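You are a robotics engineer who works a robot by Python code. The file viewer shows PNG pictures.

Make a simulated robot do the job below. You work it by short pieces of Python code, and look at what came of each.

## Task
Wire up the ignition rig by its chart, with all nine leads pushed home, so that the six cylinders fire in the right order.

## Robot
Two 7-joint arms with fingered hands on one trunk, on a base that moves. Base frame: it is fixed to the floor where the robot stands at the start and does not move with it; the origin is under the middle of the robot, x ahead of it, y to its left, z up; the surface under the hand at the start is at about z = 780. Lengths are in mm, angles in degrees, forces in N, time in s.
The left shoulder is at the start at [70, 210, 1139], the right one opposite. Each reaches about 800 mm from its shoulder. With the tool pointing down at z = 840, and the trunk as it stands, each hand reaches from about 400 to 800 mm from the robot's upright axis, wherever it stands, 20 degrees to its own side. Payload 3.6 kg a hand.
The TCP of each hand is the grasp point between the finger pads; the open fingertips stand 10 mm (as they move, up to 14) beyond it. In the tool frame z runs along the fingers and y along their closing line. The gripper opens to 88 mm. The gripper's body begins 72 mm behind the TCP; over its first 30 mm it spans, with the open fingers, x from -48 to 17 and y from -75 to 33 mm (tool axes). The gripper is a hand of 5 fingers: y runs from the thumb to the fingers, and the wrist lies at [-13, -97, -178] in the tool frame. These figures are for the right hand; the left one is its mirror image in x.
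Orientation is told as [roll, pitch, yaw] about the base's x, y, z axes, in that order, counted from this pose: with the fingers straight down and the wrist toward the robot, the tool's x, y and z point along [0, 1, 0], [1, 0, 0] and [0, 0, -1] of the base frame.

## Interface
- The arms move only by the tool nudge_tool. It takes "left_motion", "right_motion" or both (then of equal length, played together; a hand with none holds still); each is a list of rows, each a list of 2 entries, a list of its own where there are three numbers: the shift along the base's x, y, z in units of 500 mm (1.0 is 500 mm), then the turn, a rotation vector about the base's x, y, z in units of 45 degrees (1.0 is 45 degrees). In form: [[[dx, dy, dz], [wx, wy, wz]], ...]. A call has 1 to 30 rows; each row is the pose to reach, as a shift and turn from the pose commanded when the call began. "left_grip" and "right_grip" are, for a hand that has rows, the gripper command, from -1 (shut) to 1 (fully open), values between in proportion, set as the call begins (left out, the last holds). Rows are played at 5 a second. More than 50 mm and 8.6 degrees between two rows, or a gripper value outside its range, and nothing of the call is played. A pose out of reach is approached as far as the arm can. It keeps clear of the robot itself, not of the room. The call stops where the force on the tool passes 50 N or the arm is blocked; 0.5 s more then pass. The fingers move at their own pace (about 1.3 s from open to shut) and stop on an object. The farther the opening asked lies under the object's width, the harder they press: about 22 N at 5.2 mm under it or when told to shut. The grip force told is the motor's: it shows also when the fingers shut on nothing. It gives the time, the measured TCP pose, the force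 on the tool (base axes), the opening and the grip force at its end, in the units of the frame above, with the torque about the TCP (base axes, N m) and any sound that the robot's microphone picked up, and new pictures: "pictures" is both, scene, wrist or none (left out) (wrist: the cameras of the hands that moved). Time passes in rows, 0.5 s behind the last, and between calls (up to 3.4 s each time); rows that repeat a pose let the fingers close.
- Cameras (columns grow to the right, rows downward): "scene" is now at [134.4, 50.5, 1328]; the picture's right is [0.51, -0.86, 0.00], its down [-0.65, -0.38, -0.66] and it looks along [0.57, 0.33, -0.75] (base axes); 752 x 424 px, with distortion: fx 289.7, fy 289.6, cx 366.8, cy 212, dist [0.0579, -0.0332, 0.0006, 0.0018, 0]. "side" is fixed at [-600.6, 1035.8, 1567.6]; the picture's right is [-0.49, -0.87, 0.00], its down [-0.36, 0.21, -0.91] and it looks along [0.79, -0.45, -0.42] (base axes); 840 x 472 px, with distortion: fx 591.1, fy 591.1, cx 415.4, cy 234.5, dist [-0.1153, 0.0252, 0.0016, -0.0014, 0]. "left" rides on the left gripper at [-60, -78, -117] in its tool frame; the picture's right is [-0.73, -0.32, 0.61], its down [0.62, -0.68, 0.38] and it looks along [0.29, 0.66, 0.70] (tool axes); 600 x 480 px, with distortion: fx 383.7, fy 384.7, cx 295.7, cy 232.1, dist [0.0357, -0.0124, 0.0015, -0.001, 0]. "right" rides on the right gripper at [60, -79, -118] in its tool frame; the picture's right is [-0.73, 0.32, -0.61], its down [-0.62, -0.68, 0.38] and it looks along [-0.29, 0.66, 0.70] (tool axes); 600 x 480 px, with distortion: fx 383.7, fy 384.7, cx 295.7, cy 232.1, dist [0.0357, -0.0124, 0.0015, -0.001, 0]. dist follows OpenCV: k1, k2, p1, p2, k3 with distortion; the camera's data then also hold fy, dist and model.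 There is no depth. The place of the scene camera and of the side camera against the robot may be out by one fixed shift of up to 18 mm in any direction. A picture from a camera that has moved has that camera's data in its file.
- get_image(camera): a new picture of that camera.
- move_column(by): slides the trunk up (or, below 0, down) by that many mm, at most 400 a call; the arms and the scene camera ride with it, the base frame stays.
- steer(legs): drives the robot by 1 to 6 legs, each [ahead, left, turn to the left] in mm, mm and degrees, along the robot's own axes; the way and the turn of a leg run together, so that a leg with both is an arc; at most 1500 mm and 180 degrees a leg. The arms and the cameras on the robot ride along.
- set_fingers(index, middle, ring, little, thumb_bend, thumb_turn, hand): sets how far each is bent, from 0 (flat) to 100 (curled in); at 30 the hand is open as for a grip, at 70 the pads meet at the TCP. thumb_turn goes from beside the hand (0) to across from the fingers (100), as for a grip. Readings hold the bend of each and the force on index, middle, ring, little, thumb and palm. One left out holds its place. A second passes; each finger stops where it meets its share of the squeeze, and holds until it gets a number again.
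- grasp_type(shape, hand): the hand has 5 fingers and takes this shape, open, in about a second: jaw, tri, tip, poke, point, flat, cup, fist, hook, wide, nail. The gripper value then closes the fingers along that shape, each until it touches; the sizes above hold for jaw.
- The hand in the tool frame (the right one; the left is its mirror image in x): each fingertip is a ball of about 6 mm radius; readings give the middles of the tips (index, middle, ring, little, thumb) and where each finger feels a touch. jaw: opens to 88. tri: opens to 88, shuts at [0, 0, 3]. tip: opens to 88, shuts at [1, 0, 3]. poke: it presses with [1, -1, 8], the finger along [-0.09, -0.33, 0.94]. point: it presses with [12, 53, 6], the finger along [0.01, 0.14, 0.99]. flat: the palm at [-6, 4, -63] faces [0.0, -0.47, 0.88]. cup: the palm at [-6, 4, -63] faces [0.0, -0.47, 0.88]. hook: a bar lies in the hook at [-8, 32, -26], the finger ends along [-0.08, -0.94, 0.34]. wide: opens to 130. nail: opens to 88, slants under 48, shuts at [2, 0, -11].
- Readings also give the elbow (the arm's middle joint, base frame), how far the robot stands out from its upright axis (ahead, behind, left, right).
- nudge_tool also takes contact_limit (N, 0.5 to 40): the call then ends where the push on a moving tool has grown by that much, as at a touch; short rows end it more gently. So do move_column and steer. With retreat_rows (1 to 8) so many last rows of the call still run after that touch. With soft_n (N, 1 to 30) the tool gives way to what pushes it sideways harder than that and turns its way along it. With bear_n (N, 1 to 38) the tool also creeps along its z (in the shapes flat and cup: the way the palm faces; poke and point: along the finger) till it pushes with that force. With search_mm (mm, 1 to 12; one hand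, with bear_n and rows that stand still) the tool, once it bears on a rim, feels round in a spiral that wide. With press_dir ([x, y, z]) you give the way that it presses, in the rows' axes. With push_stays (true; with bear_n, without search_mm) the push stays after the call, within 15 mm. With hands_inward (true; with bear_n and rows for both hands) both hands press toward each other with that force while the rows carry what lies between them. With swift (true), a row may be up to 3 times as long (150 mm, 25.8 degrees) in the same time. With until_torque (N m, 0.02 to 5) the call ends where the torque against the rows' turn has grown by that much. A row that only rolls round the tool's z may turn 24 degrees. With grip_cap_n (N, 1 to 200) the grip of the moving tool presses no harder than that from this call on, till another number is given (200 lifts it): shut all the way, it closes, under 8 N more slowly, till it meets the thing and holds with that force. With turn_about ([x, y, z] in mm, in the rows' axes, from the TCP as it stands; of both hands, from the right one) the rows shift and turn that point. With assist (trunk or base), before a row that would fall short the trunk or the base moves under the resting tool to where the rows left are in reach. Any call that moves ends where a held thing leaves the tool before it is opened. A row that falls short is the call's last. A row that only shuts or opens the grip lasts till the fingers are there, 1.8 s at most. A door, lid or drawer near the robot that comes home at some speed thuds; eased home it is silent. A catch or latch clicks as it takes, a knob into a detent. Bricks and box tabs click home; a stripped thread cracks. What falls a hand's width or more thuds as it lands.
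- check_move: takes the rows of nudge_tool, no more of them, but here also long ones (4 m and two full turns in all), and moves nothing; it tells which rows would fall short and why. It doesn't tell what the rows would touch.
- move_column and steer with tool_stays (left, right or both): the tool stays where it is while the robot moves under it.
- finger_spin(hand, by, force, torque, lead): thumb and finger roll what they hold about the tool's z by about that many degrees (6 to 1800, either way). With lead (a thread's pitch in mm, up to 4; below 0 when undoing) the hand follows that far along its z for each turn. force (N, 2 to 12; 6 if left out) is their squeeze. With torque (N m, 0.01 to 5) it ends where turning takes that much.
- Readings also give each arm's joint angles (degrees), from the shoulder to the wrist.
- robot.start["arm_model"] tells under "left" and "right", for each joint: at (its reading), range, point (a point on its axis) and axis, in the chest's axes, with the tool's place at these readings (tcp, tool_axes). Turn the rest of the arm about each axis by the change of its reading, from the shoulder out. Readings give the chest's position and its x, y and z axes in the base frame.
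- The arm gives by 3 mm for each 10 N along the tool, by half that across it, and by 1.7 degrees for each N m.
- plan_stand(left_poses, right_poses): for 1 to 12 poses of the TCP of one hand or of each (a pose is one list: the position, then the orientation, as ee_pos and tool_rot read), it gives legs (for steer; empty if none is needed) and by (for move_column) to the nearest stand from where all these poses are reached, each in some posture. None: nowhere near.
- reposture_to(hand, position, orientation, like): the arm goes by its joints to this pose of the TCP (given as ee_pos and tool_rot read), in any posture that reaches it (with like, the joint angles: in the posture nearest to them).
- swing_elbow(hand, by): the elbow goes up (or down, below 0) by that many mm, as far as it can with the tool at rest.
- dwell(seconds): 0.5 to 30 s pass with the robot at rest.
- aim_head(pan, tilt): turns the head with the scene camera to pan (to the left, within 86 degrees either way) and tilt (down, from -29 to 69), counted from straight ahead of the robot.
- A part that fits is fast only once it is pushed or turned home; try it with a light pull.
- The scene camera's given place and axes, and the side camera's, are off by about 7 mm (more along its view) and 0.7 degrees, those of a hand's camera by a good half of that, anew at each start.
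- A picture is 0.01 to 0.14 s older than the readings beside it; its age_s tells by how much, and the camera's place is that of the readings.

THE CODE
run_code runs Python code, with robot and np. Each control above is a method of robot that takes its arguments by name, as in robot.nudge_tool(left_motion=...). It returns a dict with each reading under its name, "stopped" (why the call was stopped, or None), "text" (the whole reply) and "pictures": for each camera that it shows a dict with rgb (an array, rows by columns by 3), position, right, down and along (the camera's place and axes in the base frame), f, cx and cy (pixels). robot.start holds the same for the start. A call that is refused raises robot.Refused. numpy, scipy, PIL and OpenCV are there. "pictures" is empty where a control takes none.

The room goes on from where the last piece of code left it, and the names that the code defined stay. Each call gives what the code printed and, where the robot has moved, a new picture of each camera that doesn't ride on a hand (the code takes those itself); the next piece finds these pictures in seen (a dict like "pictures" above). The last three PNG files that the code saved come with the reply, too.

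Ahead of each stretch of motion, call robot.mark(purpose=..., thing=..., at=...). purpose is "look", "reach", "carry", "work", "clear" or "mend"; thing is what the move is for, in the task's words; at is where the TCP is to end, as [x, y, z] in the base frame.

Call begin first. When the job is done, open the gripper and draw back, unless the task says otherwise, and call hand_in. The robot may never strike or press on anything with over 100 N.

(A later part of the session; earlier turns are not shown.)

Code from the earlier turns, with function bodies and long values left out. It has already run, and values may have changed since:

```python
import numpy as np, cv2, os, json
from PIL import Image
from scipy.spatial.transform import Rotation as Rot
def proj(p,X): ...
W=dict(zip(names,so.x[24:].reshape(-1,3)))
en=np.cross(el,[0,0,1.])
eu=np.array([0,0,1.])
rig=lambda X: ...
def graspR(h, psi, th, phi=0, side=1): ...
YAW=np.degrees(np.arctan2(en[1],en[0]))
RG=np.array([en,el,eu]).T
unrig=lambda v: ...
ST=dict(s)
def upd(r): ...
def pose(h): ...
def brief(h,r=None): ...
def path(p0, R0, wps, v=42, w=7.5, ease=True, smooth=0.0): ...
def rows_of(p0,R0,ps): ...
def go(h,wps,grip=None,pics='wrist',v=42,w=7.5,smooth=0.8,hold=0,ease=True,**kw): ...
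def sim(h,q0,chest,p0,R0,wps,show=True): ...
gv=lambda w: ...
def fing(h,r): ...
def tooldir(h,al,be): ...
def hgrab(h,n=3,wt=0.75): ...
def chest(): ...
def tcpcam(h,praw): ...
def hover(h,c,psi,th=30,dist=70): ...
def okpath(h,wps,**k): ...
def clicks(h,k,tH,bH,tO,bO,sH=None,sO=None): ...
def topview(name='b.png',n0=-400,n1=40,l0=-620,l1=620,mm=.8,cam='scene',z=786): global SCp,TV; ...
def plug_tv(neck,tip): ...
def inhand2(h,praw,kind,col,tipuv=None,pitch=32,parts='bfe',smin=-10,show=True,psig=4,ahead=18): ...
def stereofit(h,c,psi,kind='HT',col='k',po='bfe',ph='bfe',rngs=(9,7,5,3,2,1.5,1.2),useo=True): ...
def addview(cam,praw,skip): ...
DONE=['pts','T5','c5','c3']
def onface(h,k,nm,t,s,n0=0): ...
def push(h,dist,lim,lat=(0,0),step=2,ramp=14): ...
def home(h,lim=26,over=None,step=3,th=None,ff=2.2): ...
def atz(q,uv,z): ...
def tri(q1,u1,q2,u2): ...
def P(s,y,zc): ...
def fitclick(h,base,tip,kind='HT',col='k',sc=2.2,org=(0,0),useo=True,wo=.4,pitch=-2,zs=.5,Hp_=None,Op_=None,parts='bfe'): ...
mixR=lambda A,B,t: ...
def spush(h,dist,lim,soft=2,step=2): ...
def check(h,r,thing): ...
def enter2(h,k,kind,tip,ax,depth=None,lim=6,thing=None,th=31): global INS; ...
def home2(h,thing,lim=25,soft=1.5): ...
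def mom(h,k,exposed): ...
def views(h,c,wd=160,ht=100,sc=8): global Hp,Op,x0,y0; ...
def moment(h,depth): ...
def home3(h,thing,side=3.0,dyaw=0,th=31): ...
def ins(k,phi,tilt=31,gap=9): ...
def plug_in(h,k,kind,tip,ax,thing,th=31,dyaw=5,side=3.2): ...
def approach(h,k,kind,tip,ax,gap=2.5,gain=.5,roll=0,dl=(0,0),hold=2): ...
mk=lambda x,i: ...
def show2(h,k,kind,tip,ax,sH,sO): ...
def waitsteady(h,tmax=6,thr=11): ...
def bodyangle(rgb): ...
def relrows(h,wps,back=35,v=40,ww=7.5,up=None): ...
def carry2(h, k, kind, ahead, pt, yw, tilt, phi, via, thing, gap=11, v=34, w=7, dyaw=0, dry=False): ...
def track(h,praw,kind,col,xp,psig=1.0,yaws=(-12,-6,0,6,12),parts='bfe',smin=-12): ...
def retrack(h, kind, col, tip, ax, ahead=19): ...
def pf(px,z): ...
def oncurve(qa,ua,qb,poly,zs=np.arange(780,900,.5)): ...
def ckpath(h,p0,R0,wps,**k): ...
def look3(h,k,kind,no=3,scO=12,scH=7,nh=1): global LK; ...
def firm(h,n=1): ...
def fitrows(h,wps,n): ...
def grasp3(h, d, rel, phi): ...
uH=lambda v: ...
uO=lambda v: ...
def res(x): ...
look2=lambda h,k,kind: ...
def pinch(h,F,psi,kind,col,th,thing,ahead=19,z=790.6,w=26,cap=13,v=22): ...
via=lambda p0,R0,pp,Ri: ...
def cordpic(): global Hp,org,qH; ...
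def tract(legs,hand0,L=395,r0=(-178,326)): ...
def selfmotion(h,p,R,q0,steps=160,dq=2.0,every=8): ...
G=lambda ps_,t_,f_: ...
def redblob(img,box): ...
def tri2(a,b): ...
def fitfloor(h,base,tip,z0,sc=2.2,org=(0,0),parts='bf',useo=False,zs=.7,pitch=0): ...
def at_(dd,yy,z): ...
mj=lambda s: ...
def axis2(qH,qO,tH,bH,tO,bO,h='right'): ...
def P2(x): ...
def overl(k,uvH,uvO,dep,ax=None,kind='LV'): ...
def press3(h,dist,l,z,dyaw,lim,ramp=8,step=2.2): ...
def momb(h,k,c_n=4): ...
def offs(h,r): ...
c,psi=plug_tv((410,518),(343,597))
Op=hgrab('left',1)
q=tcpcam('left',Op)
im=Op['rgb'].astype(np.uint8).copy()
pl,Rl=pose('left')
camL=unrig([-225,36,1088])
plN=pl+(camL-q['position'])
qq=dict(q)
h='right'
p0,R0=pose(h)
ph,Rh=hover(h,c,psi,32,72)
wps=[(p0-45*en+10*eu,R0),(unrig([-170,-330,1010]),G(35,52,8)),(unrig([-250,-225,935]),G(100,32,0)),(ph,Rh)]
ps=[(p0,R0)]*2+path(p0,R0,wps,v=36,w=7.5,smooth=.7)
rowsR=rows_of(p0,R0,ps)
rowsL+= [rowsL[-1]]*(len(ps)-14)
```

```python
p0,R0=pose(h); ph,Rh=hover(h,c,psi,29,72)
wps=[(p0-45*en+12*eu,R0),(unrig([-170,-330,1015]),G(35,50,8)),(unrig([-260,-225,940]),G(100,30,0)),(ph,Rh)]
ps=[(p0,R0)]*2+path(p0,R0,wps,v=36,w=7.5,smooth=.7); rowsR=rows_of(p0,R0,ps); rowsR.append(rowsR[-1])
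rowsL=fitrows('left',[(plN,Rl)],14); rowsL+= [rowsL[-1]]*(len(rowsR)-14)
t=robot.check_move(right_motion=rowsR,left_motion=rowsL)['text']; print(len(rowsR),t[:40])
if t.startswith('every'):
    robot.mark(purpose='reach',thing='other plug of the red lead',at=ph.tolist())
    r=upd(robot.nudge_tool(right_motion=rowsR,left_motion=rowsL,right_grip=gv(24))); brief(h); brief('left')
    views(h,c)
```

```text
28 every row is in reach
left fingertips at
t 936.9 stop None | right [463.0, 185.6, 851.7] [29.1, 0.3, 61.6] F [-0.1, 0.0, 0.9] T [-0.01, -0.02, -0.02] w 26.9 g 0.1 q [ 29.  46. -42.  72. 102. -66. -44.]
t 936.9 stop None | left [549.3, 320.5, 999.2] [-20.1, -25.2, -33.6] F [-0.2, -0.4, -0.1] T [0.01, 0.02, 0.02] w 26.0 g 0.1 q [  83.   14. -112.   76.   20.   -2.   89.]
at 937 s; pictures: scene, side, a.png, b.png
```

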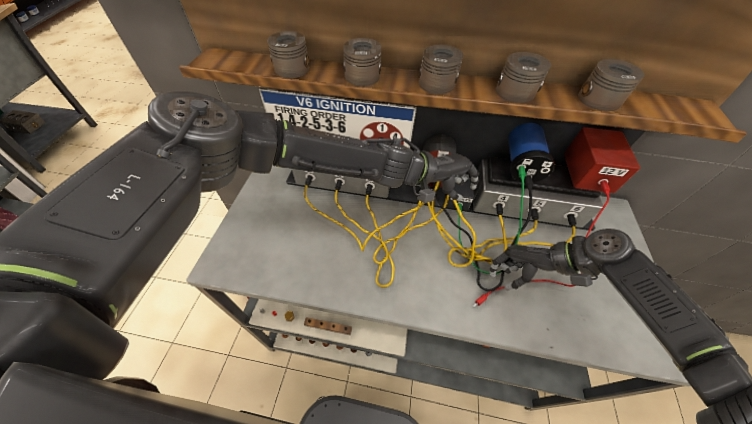

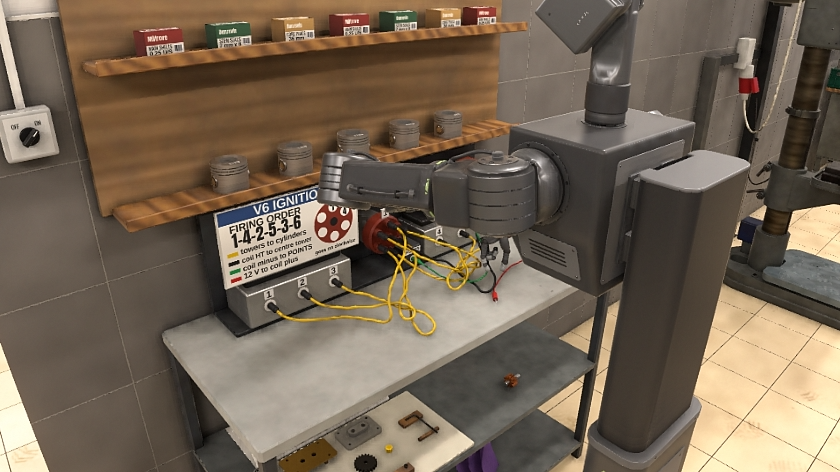

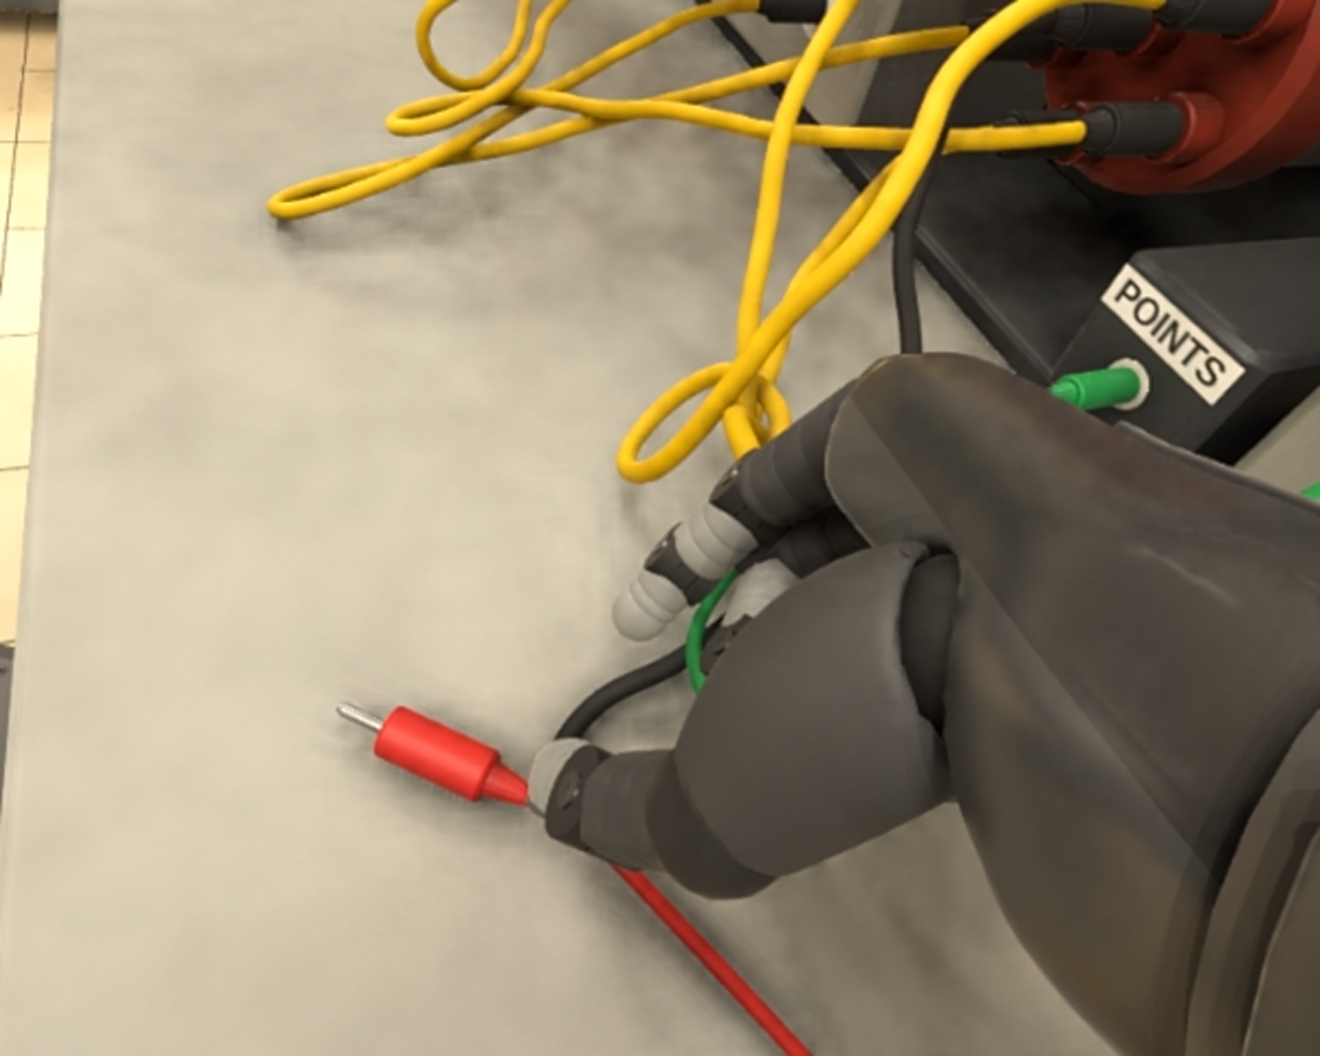

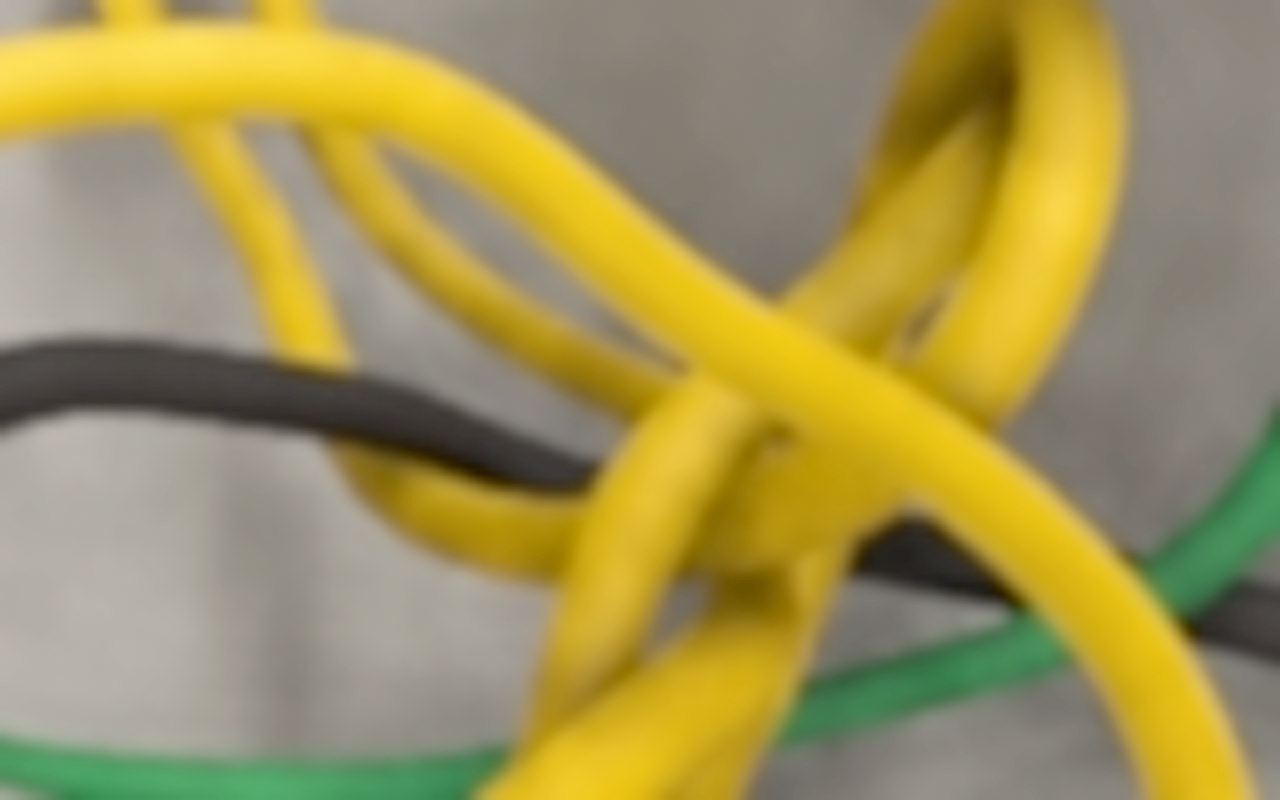

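```python
x=fitclick(h,(387,731),(338,708),'LV','r',useo=False,pitch=0,parts='bf'); print(rig(x[:3]),x[3]-YAW)
```

```text
plug front [-267.4 -128.8  786. ] psi rig 137.4 pitch -1.2 rms 0.10
[-267.4 -128.8  786. ] 137.35163609900357
at 937 s; pictures: a.png
```

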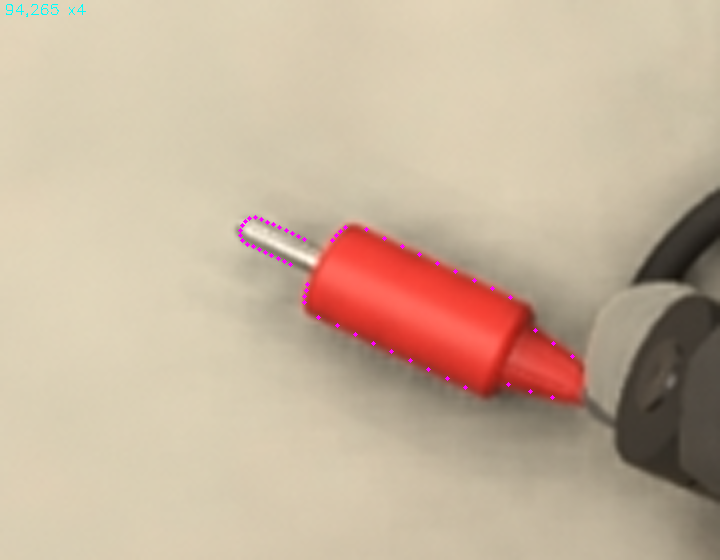

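```python
Ft,dt=pinch(h,x[:3],x[3],'LV','r',29,'other plug of the red lead',ahead=18.5,z=790.7,w=21,cap=18)
```

```text
t 938.5 stop None | right [437.8, 201.4, 790.5] [28.9, 0.1, 59.0] F [1.4, -0.5, 3.1] T [-0.04, -0.02, 0.02] w 18.7 g 0.0 q [ 23.  42. -42.  69. 100. -59. -47.]
tips [0.6, 16.1, 3.9] [-0.8, -17.2, 3.5] ff [0.0, 0.0, 0.1, 0.1, 3.1, 0.1] touch [None, None, None, None, [-4.1, -19.4, 9.3]] []
err [-0.5 -0.6  0.2]
t 940.2 stop None | right [437.7, 200.9, 790.3] [28.9, 0.1, 59.0] F [0.0, -0.5, 4.1] T [-0.05, -0.03, 0.02] w 0.7 g 17.9 q [ 23.  42. -42.  69. 100. -59. -47.]
tips [0.5, 7.7, 3.8] [0.3, -10.0, 3.2] ff [18.4, 0.0, 0.1, 0.0, 20.9, 0.1] touch [[1.1, 5.8, 4.0], None, None, None, [0.7, -7.1, 3.5]] []
in hand: ahead,y,up,pitch,yaw [18.3 -2.3  1.4 30.9  1.5] score 28.1 rms 0.26 sd [0.1 0.3 0.6 1.7 1.1] tip [28.5 -1.5 17.7]
at 940 s; pictures: scene, side, a.png
```

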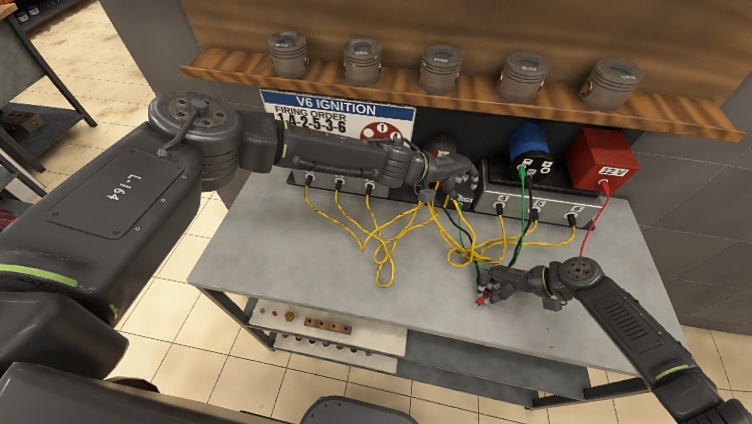

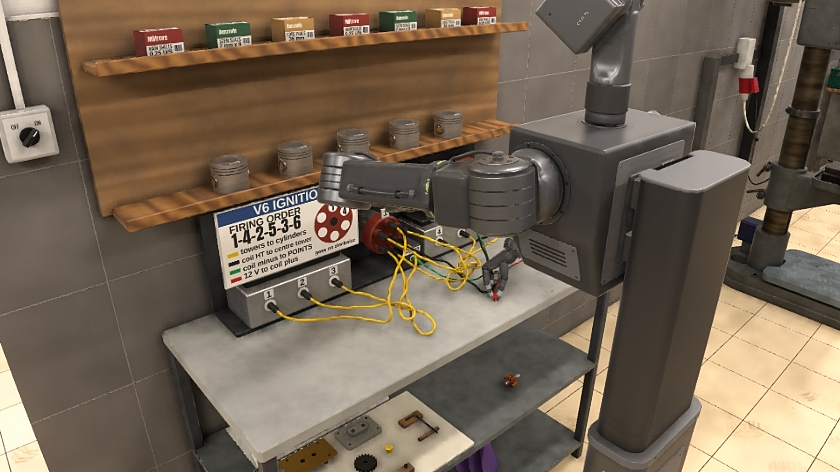

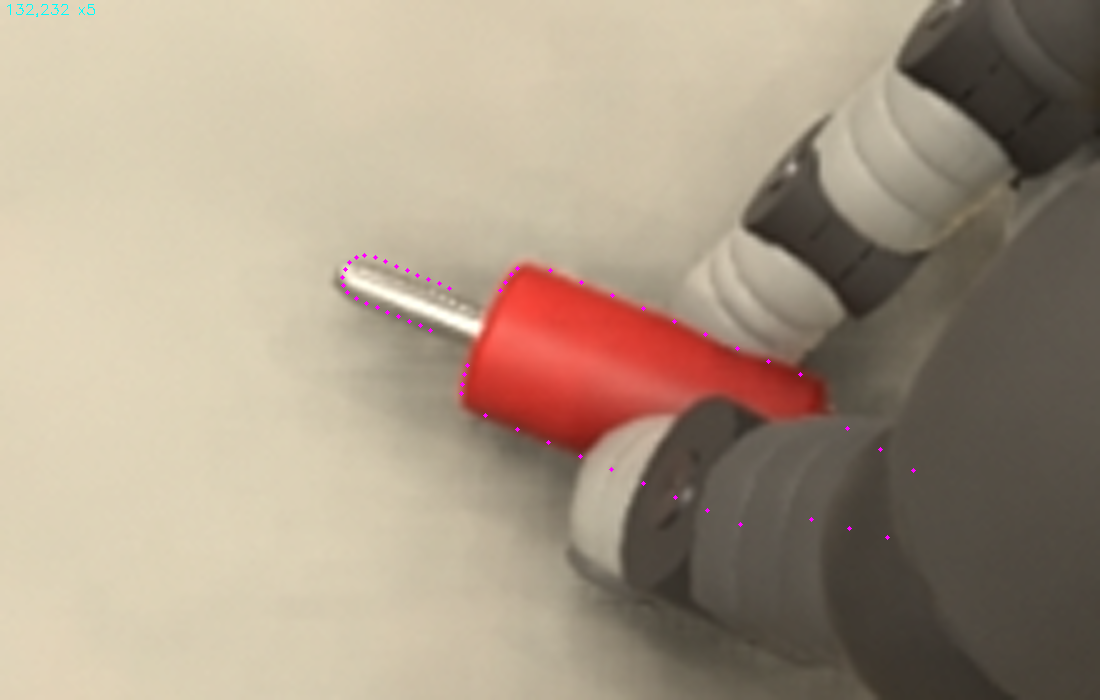

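```python
p0,R0=pose(h); robot.mark(purpose='carry',thing='red lead to coil plus',at=(W['plus']-42*en).tolist())
ps=[(p0+RG@np.array(o,float),R0) for o in ((0,0,2),(-1,0,6),(-3,-1,13),(-7,-4,24))]
r=upd(robot.nudge_tool(right_motion=rows_of(p0,R0,ps),grip_cap_n=14)); brief(h); fing(h,r)
Ft,dt,im=inhand2(h,hgrab(h,2),'LV','r',psig=4,ahead=18.3,pitch=29); Image.fromarray(im).save('a.png')
via=lambda p0,R0,pp,Ri:[(unrig([-285,-180,860]),G(115,28,0)),(unrig([-265,-255,940]),G(60,28,5)),(unrig([-140,-255,995]),G(12,28,13))]
carry2(h,'plus','LV',18.3,27,1.0,28,14,via,'red lead to coil plus',gap=12,dry=True)
```

```text
t 941.5 stop None | right [430.6, 195.0, 812.4] [29.0, 0.1, 58.9] F [0.1, 0.1, -0.1] T [-0.02, -0.03, 0.01] w 0.6 g 5.9 q [ 22.  47. -43.  76. 102. -58. -43.]
tips [0.3, 8.7, 4.2] [0.2, -11.0, 2.9] ff [8.2, 0.0, 0.1, 0.0, 8.3, 0.1] touch [[-0.5, 5.4, 3.9], None, None, None, [-0.2, -6.1, 4.4]] []
in hand: ahead,y,up,pitch,yaw [17.1 -2.6  1.5 34.8 -0.5] score 28.1 rms 0.29 sd [0.2 0.3 0.6 2.4 1.4] tip [26.5 -2.8 18.9]
24 every row is in reach
[-285. -180.  860.] err 0.0 worst 0.0 margin 43 [  5.  62. -33.  99.  95. -38. -16.] elbow [ 106. -476. -154.]
[-265. -255.  940.] err 0.0 worst 0.0 margin 22 [-13.  83. -19. 122.  30. -37. 101.] elbow [  84. -515.  -54.]
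[-140. -255.  995.] err 0.0 worst 0.0 margin 3 [ 64.  63. -78. 106.  41. -78. 139.] elbow [ 221. -472.  -67.]
[ -65.8 -230.9  982.2] err 0.0 worst 0.0 margin 3 [ 78.  46. -93.  84.  47. -78. 150.] elbow [ 298. -411.  -52.]
[ -45.8 -230.9  982.2] err 0.0 worst 0.0 margin 5 [ 78.  42. -94.  78.  49. -76. 147.] elbow [ 309. -397.  -52.]
at 942 s; pictures: scene, side, a.png
```

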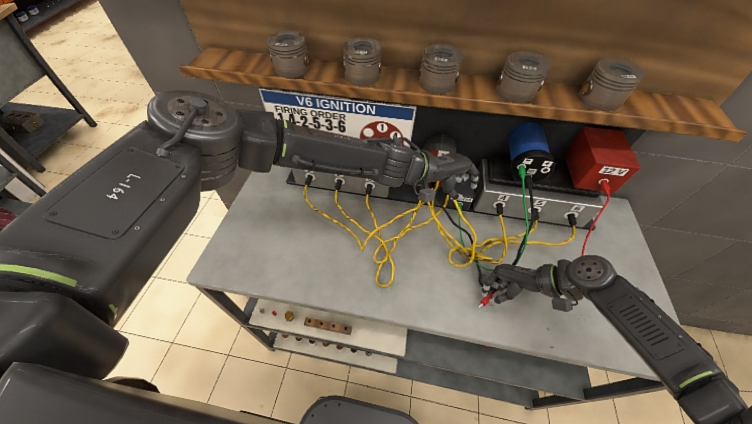

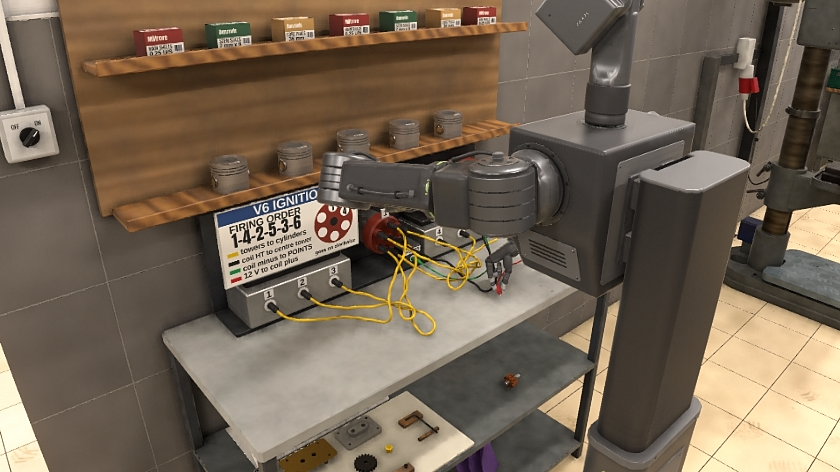

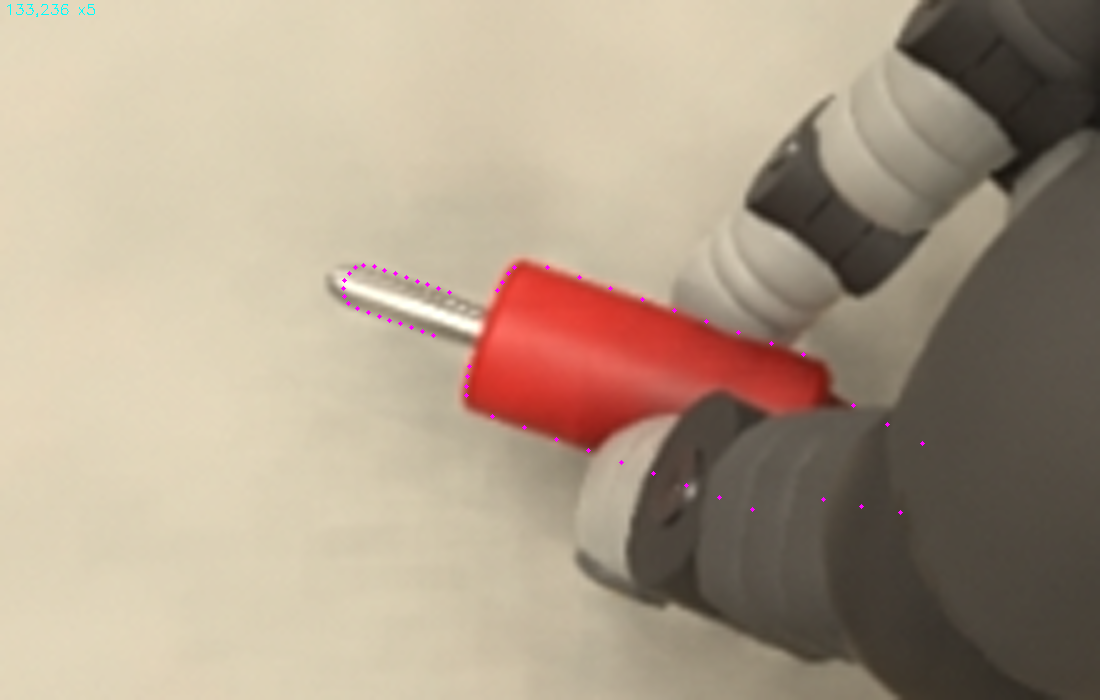

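```python
via=lambda p0,R0,pp,Ri:[(unrig([-285,-180,860]),G(115,28,0)),(unrig([-262,-255,940]),G(60,29,10)),(unrig([-140,-255,995]),G(14,30,21))]
p0,R0=pose(h); d=tooldir(h,27,0); Ri=graspR(h,YAW,29,22); tipt=np.array([.5,-1.2,3.2])+(18+13.5)*d; pp=W['plus']-13*en-Ri@tipt
wps=via(p0,R0,pp,Ri)+[(pp-20*en,Ri),(pp,Ri)]
n,t=okpath(h,wps+[(pp+36*en,Ri)],v=34,w=7); print(n,t)
if t.startswith('every'):
    robot.mark(purpose='carry',thing='red lead to coil plus',at=pp.tolist())
    r=go(h,wps,v=32,w=6.6,hold=1,pics='none',grip_cap_n=17); fing(h,r)
    Hp,Op=look3(h,'plus','LV',no=4,nh=2)
```

```text
24 every row is in reach
t 947.7 stop None | right [656.8, 152.6, 980.5] [28.6, 22.2, -78.7] F [0.5, 0.3, 0.2] T [0.0, 0.0, -0.02] w 0.8 g 7.5 q [ 62.  44. -67.  79.  43. -79. 138.]
tips [0.1, 9.1, 4.2] [0.4, -9.6, 3.0] ff [10.3, 0.1, 0.0, 0.0, 10.1, 0.1] touch [[-0.4, 6.1, 3.8], None, None, None, [0.6, -5.8, 3.6]] []
at 948 s; pictures: scene, side, H.png, O.png
```

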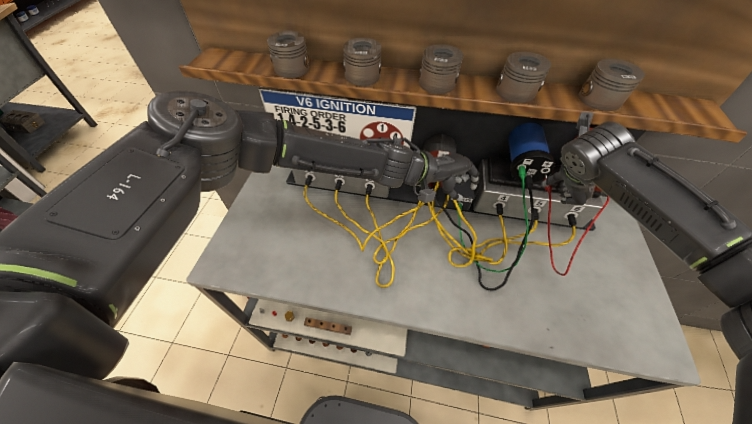

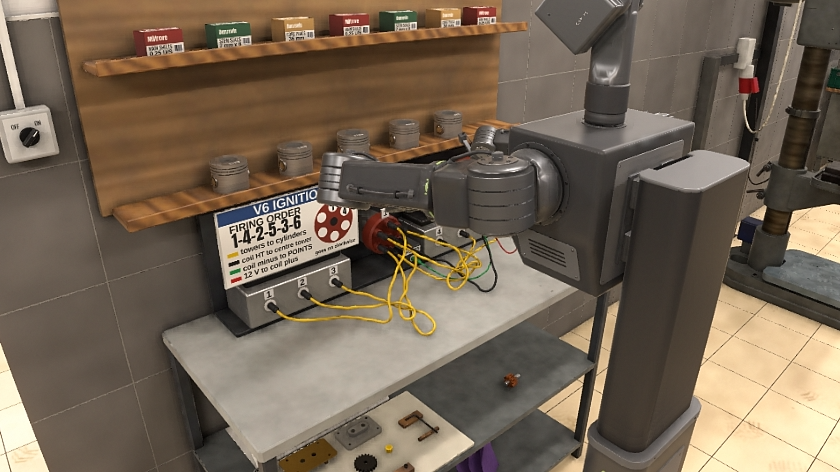

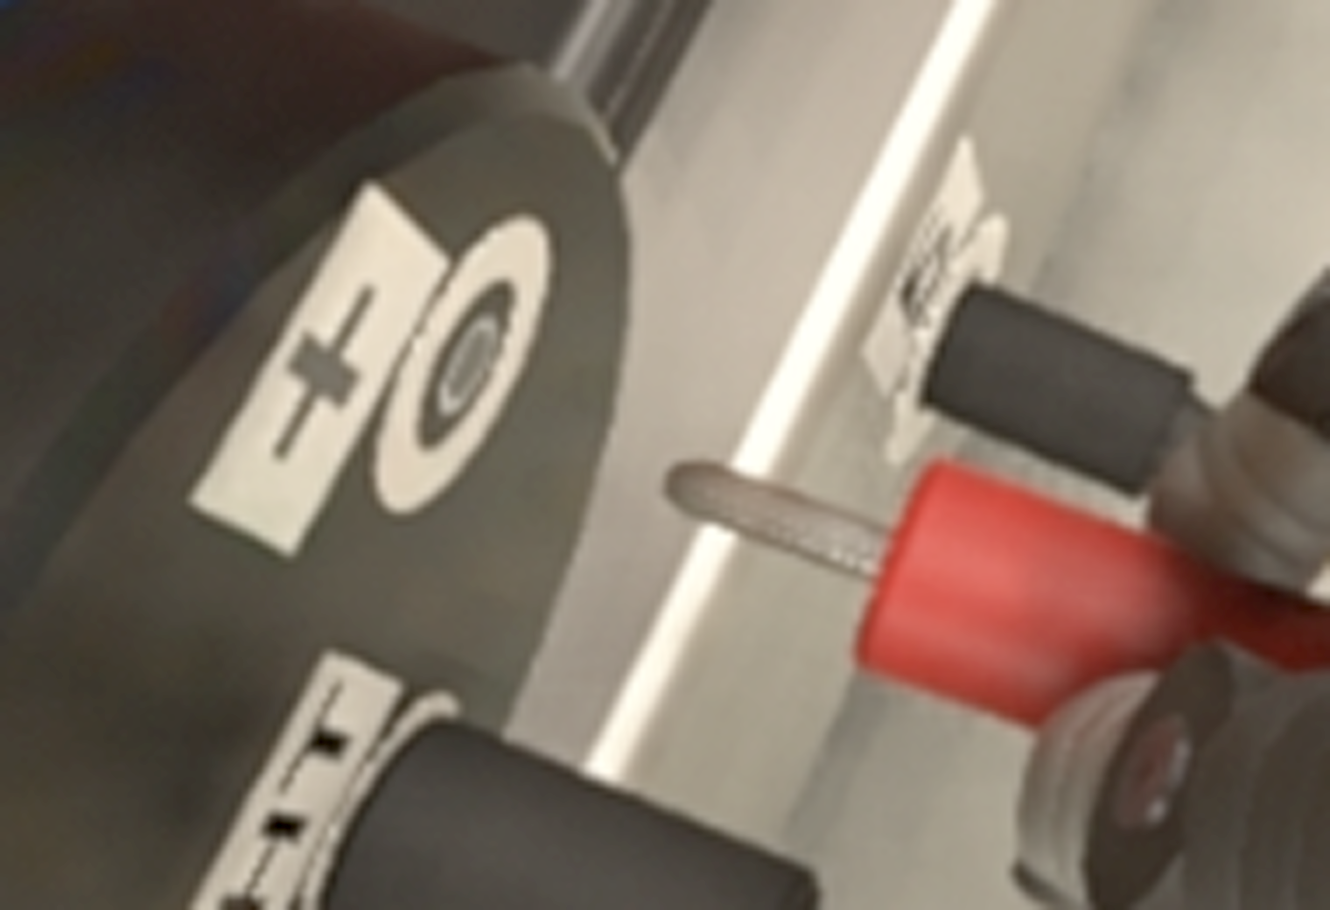

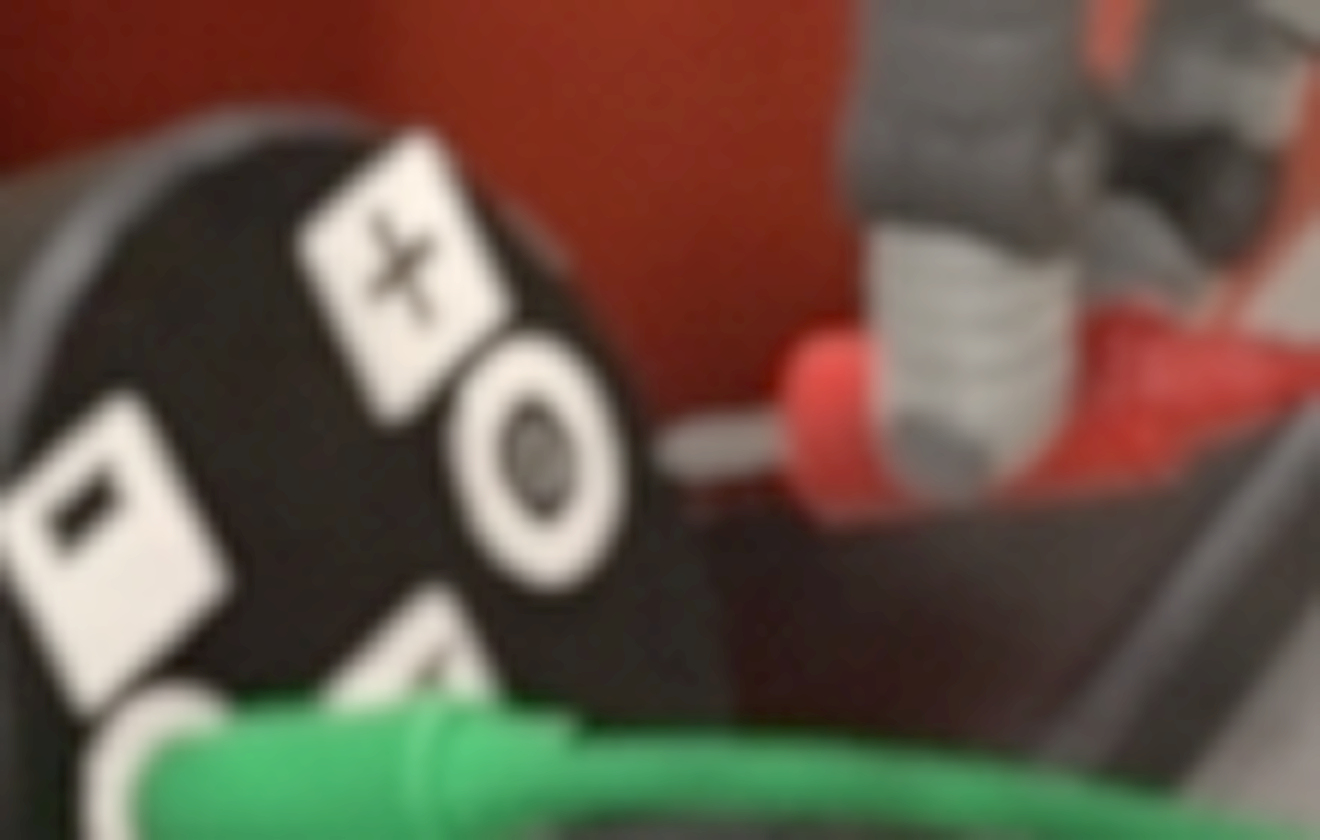

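```python
tip,ax=clicks(h,'plus',(665,483),(900,562),(655,452),(1290,368),sH=(467,366),sO=(537,460))
```

```text
anchor shifts [0.6 0.8 0.1] [0.3 0.1 0.4] | tip-socket [-13.4   1.8  -0.7] axis l,z [4.3 5.7] obs px resid [ 0.8 -0.1]
tool tip [27.9 -3.4 18.6] pitch 25.0 yaw -6.4
at 948 s; pictures: none, as the robot has not moved
```

```python
p0,R0=pose(h); dR=Rot.from_rotvec(.6*np.cross(ax,en)).as_matrix(); tgt=W['plus']-2.5*en
pa,Ra=tgt+dR@(p0-tip),dR@R0
n,t=okpath(h,[(pa,Ra),(pa+25*en,Ra)],v=4,w=3); print(t)
if t.startswith('every'):
    robot.mark(purpose='carry',thing='red lead to coil plus',at=pa.tolist())
    r=go(h,[(pa,Ra)],v=4,w=3,hold=1,pics='none'); fing(h,r); print('tracking',RG.T@(pose(h)[0]-pa))
    Hp,Op=look3(h,'plus','LV',no=4,nh=2)
```

```text
every row is in reach
t 949.5 stop None | right [667.6, 156.2, 984.3] [25.1, 21.7, -82.4] F [-0.6, -0.1, -0.7] T [0.03, -0.03, -0.03] w 0.8 g 7.8 q [ 71.  41. -78.  72.  50. -78. 140.]
tips [0.1, 9.1, 4.2] [0.4, -9.6, 3.0] ff [10.2, 0.0, 0.0, 0.0, 10.0, 0.0] touch [[0.1, 6.0, 3.8], None, None, None, [-0.4, -5.3, 2.5]] []
tracking [0.5 1.6 1.1]
at 950 s; pictures: scene, side, H.png, O.png
```

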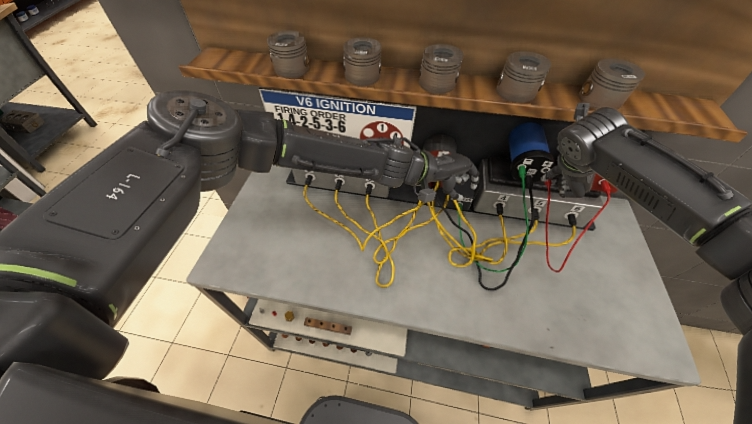

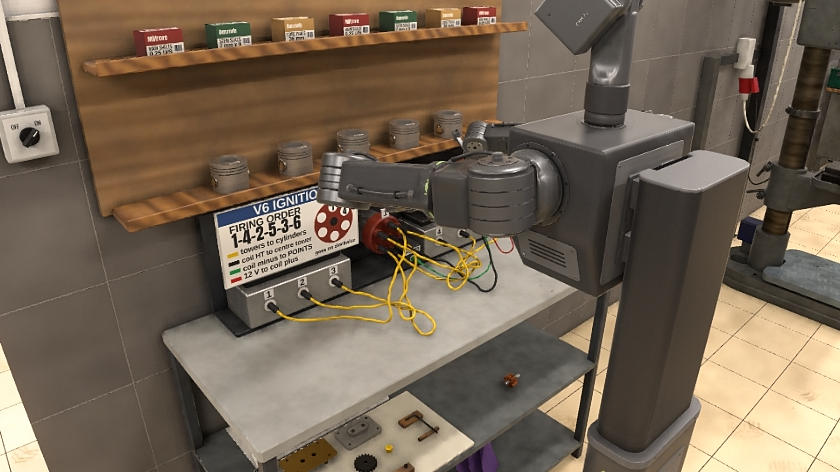

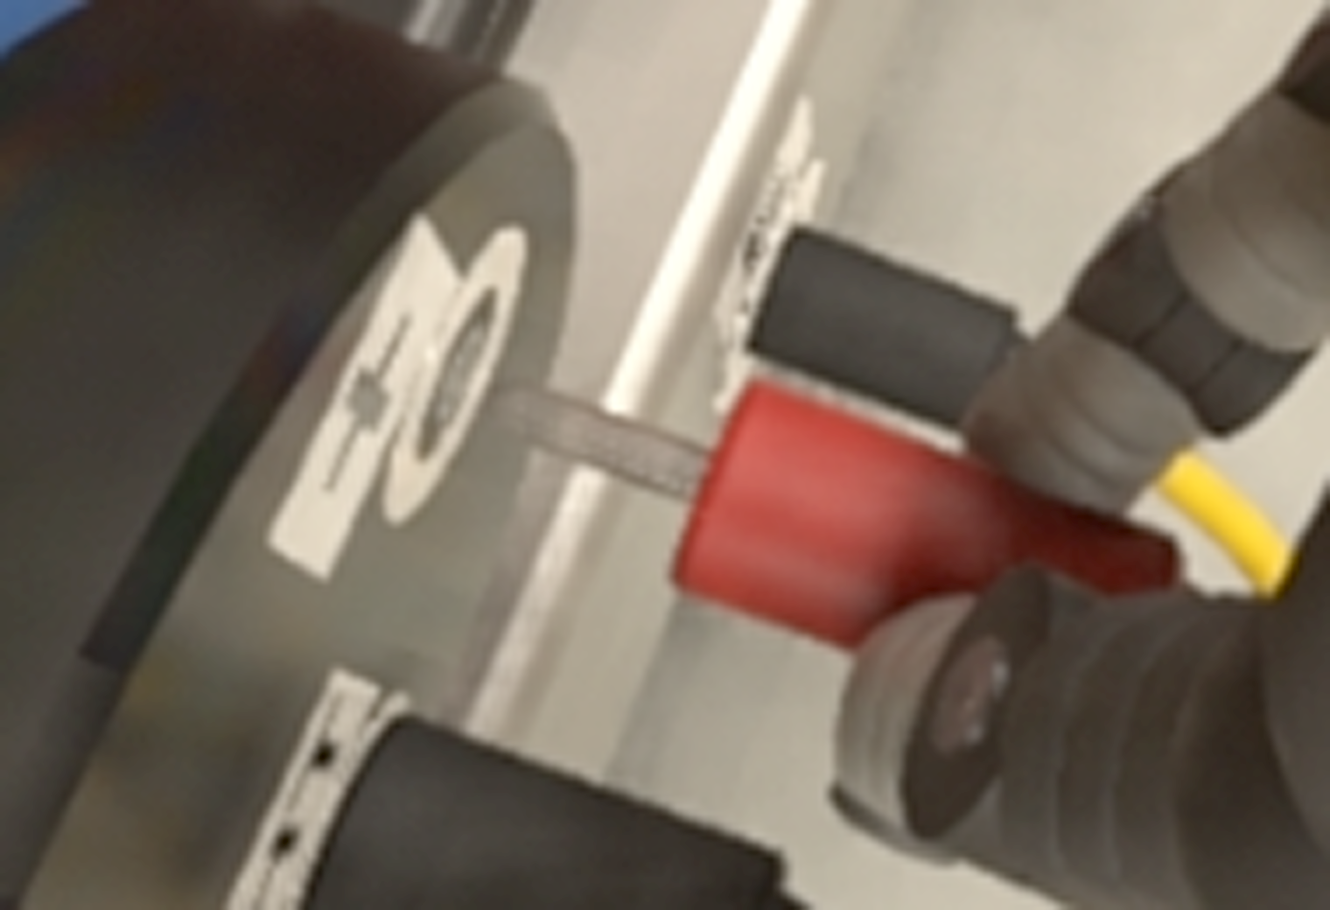

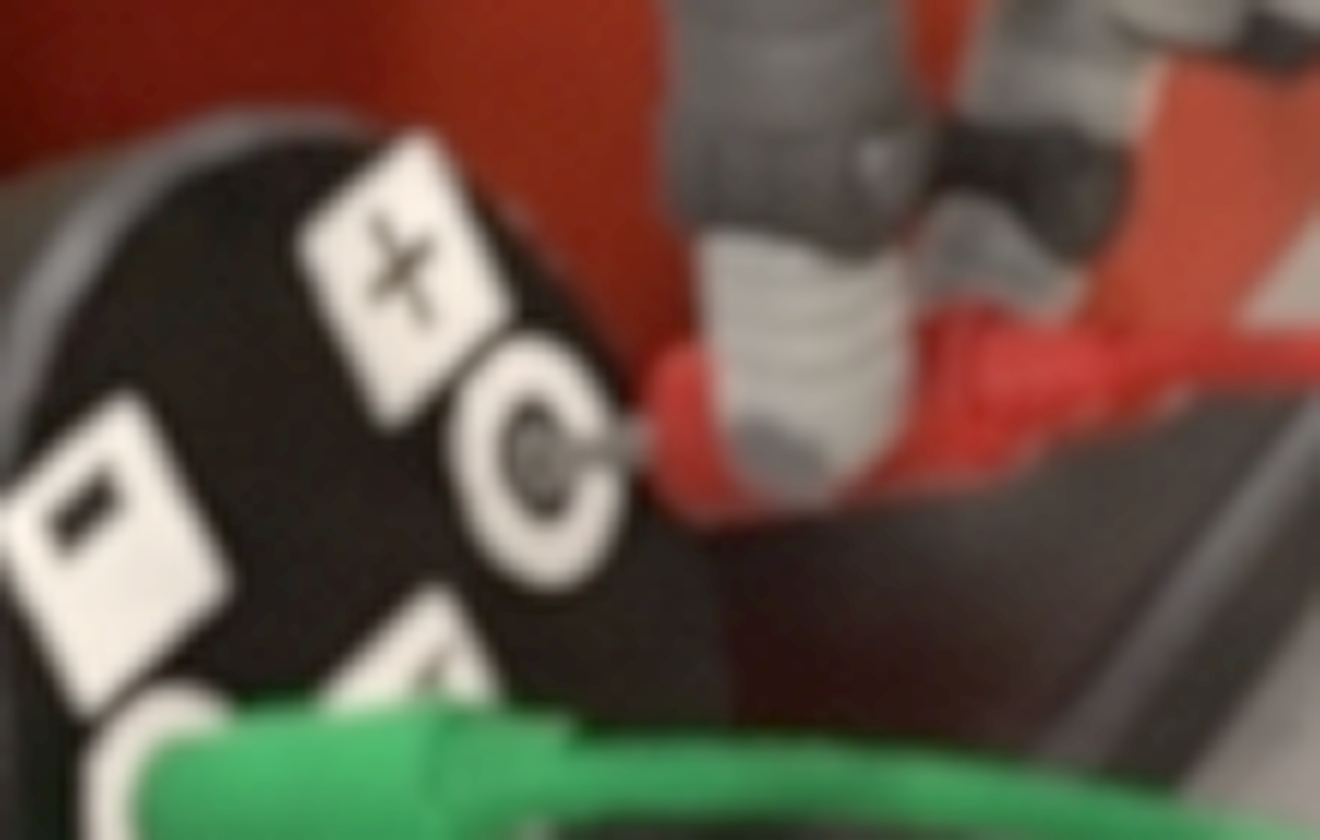

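```python
tip,ax=clicks(h,'plus',(482,403),(716,482),(527,460),(1100,372),sH=(458,373),sO=(537,460))
e=RG.T@(tip-W['plus'])
if abs(e[1])<2.5 and abs(e[2])<2.5:
    r=enter2(h,'plus','LV',tip,ax,thing='red lead into coil plus',lim=4,th=None,depth=7.5); offs(h,r); momb(h,'plus')
    Hp,Op=look3(h,'plus','LV',no=4,nh=2); overl('plus',None,None,7)
```

```text
anchor shifts [0.3 0.4 0. ] [0.3 0.1 0.3] | tip-socket [-2.1  1.2  0.6] axis l,z [2.1 3.6] obs px resid [ 1.7 -0.3]
tool tip [27.9 -3.  19.1] pitch 23.9 yaw -6.9
t 951.8 stop stopped in row 7 (right hand): the force on the tool changed by as much as was asked; the commanded pose now lies on the row's line, as far along as the tool got | right [674.9, 156.1, 986.6] [25.1, 21.7, -82.5] F [-3.8, -0.6, -0.9] T [0.03, 0.0, -0.02] w 0.0 g 13.2 q [ 75.  40. -84.  69.  54. -75. 141.]
tips [2.2, 9.7, 5.0] [0.2, -8.9, 3.0] ff [14.4, 0.0, 0.1, 0.1, 13.2, 0.0] touch [[1.0, 6.2, 3.9], None, None, None, [-0.3, -4.0, 3.4]] []
depth 5.1 to home [ 8.4  1.6 -0.7] F rig [-3.8  0.2 -0.9] tilt 27
touch residual (rig) [-1.  -0.6 -0.3] tips apart 18.8 mid [-26.1  -2.7   3.8]
F [-3.8  0.2 -0.9] M bore [0.031, -0.062, -0.038] lever 33 dF [ 0.  -1.2  1.9] TCP rel [-28.9  -3.3   6.9]
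tip rel socket [-25.3 -11.2  -0.1]
tip rel socket [-26.8   5.8   7.7]
H shift [0. 0. 0.]
O shift [0. 0. 0.]
at 952 s; pictures: scene, side, H.png, O.png
```

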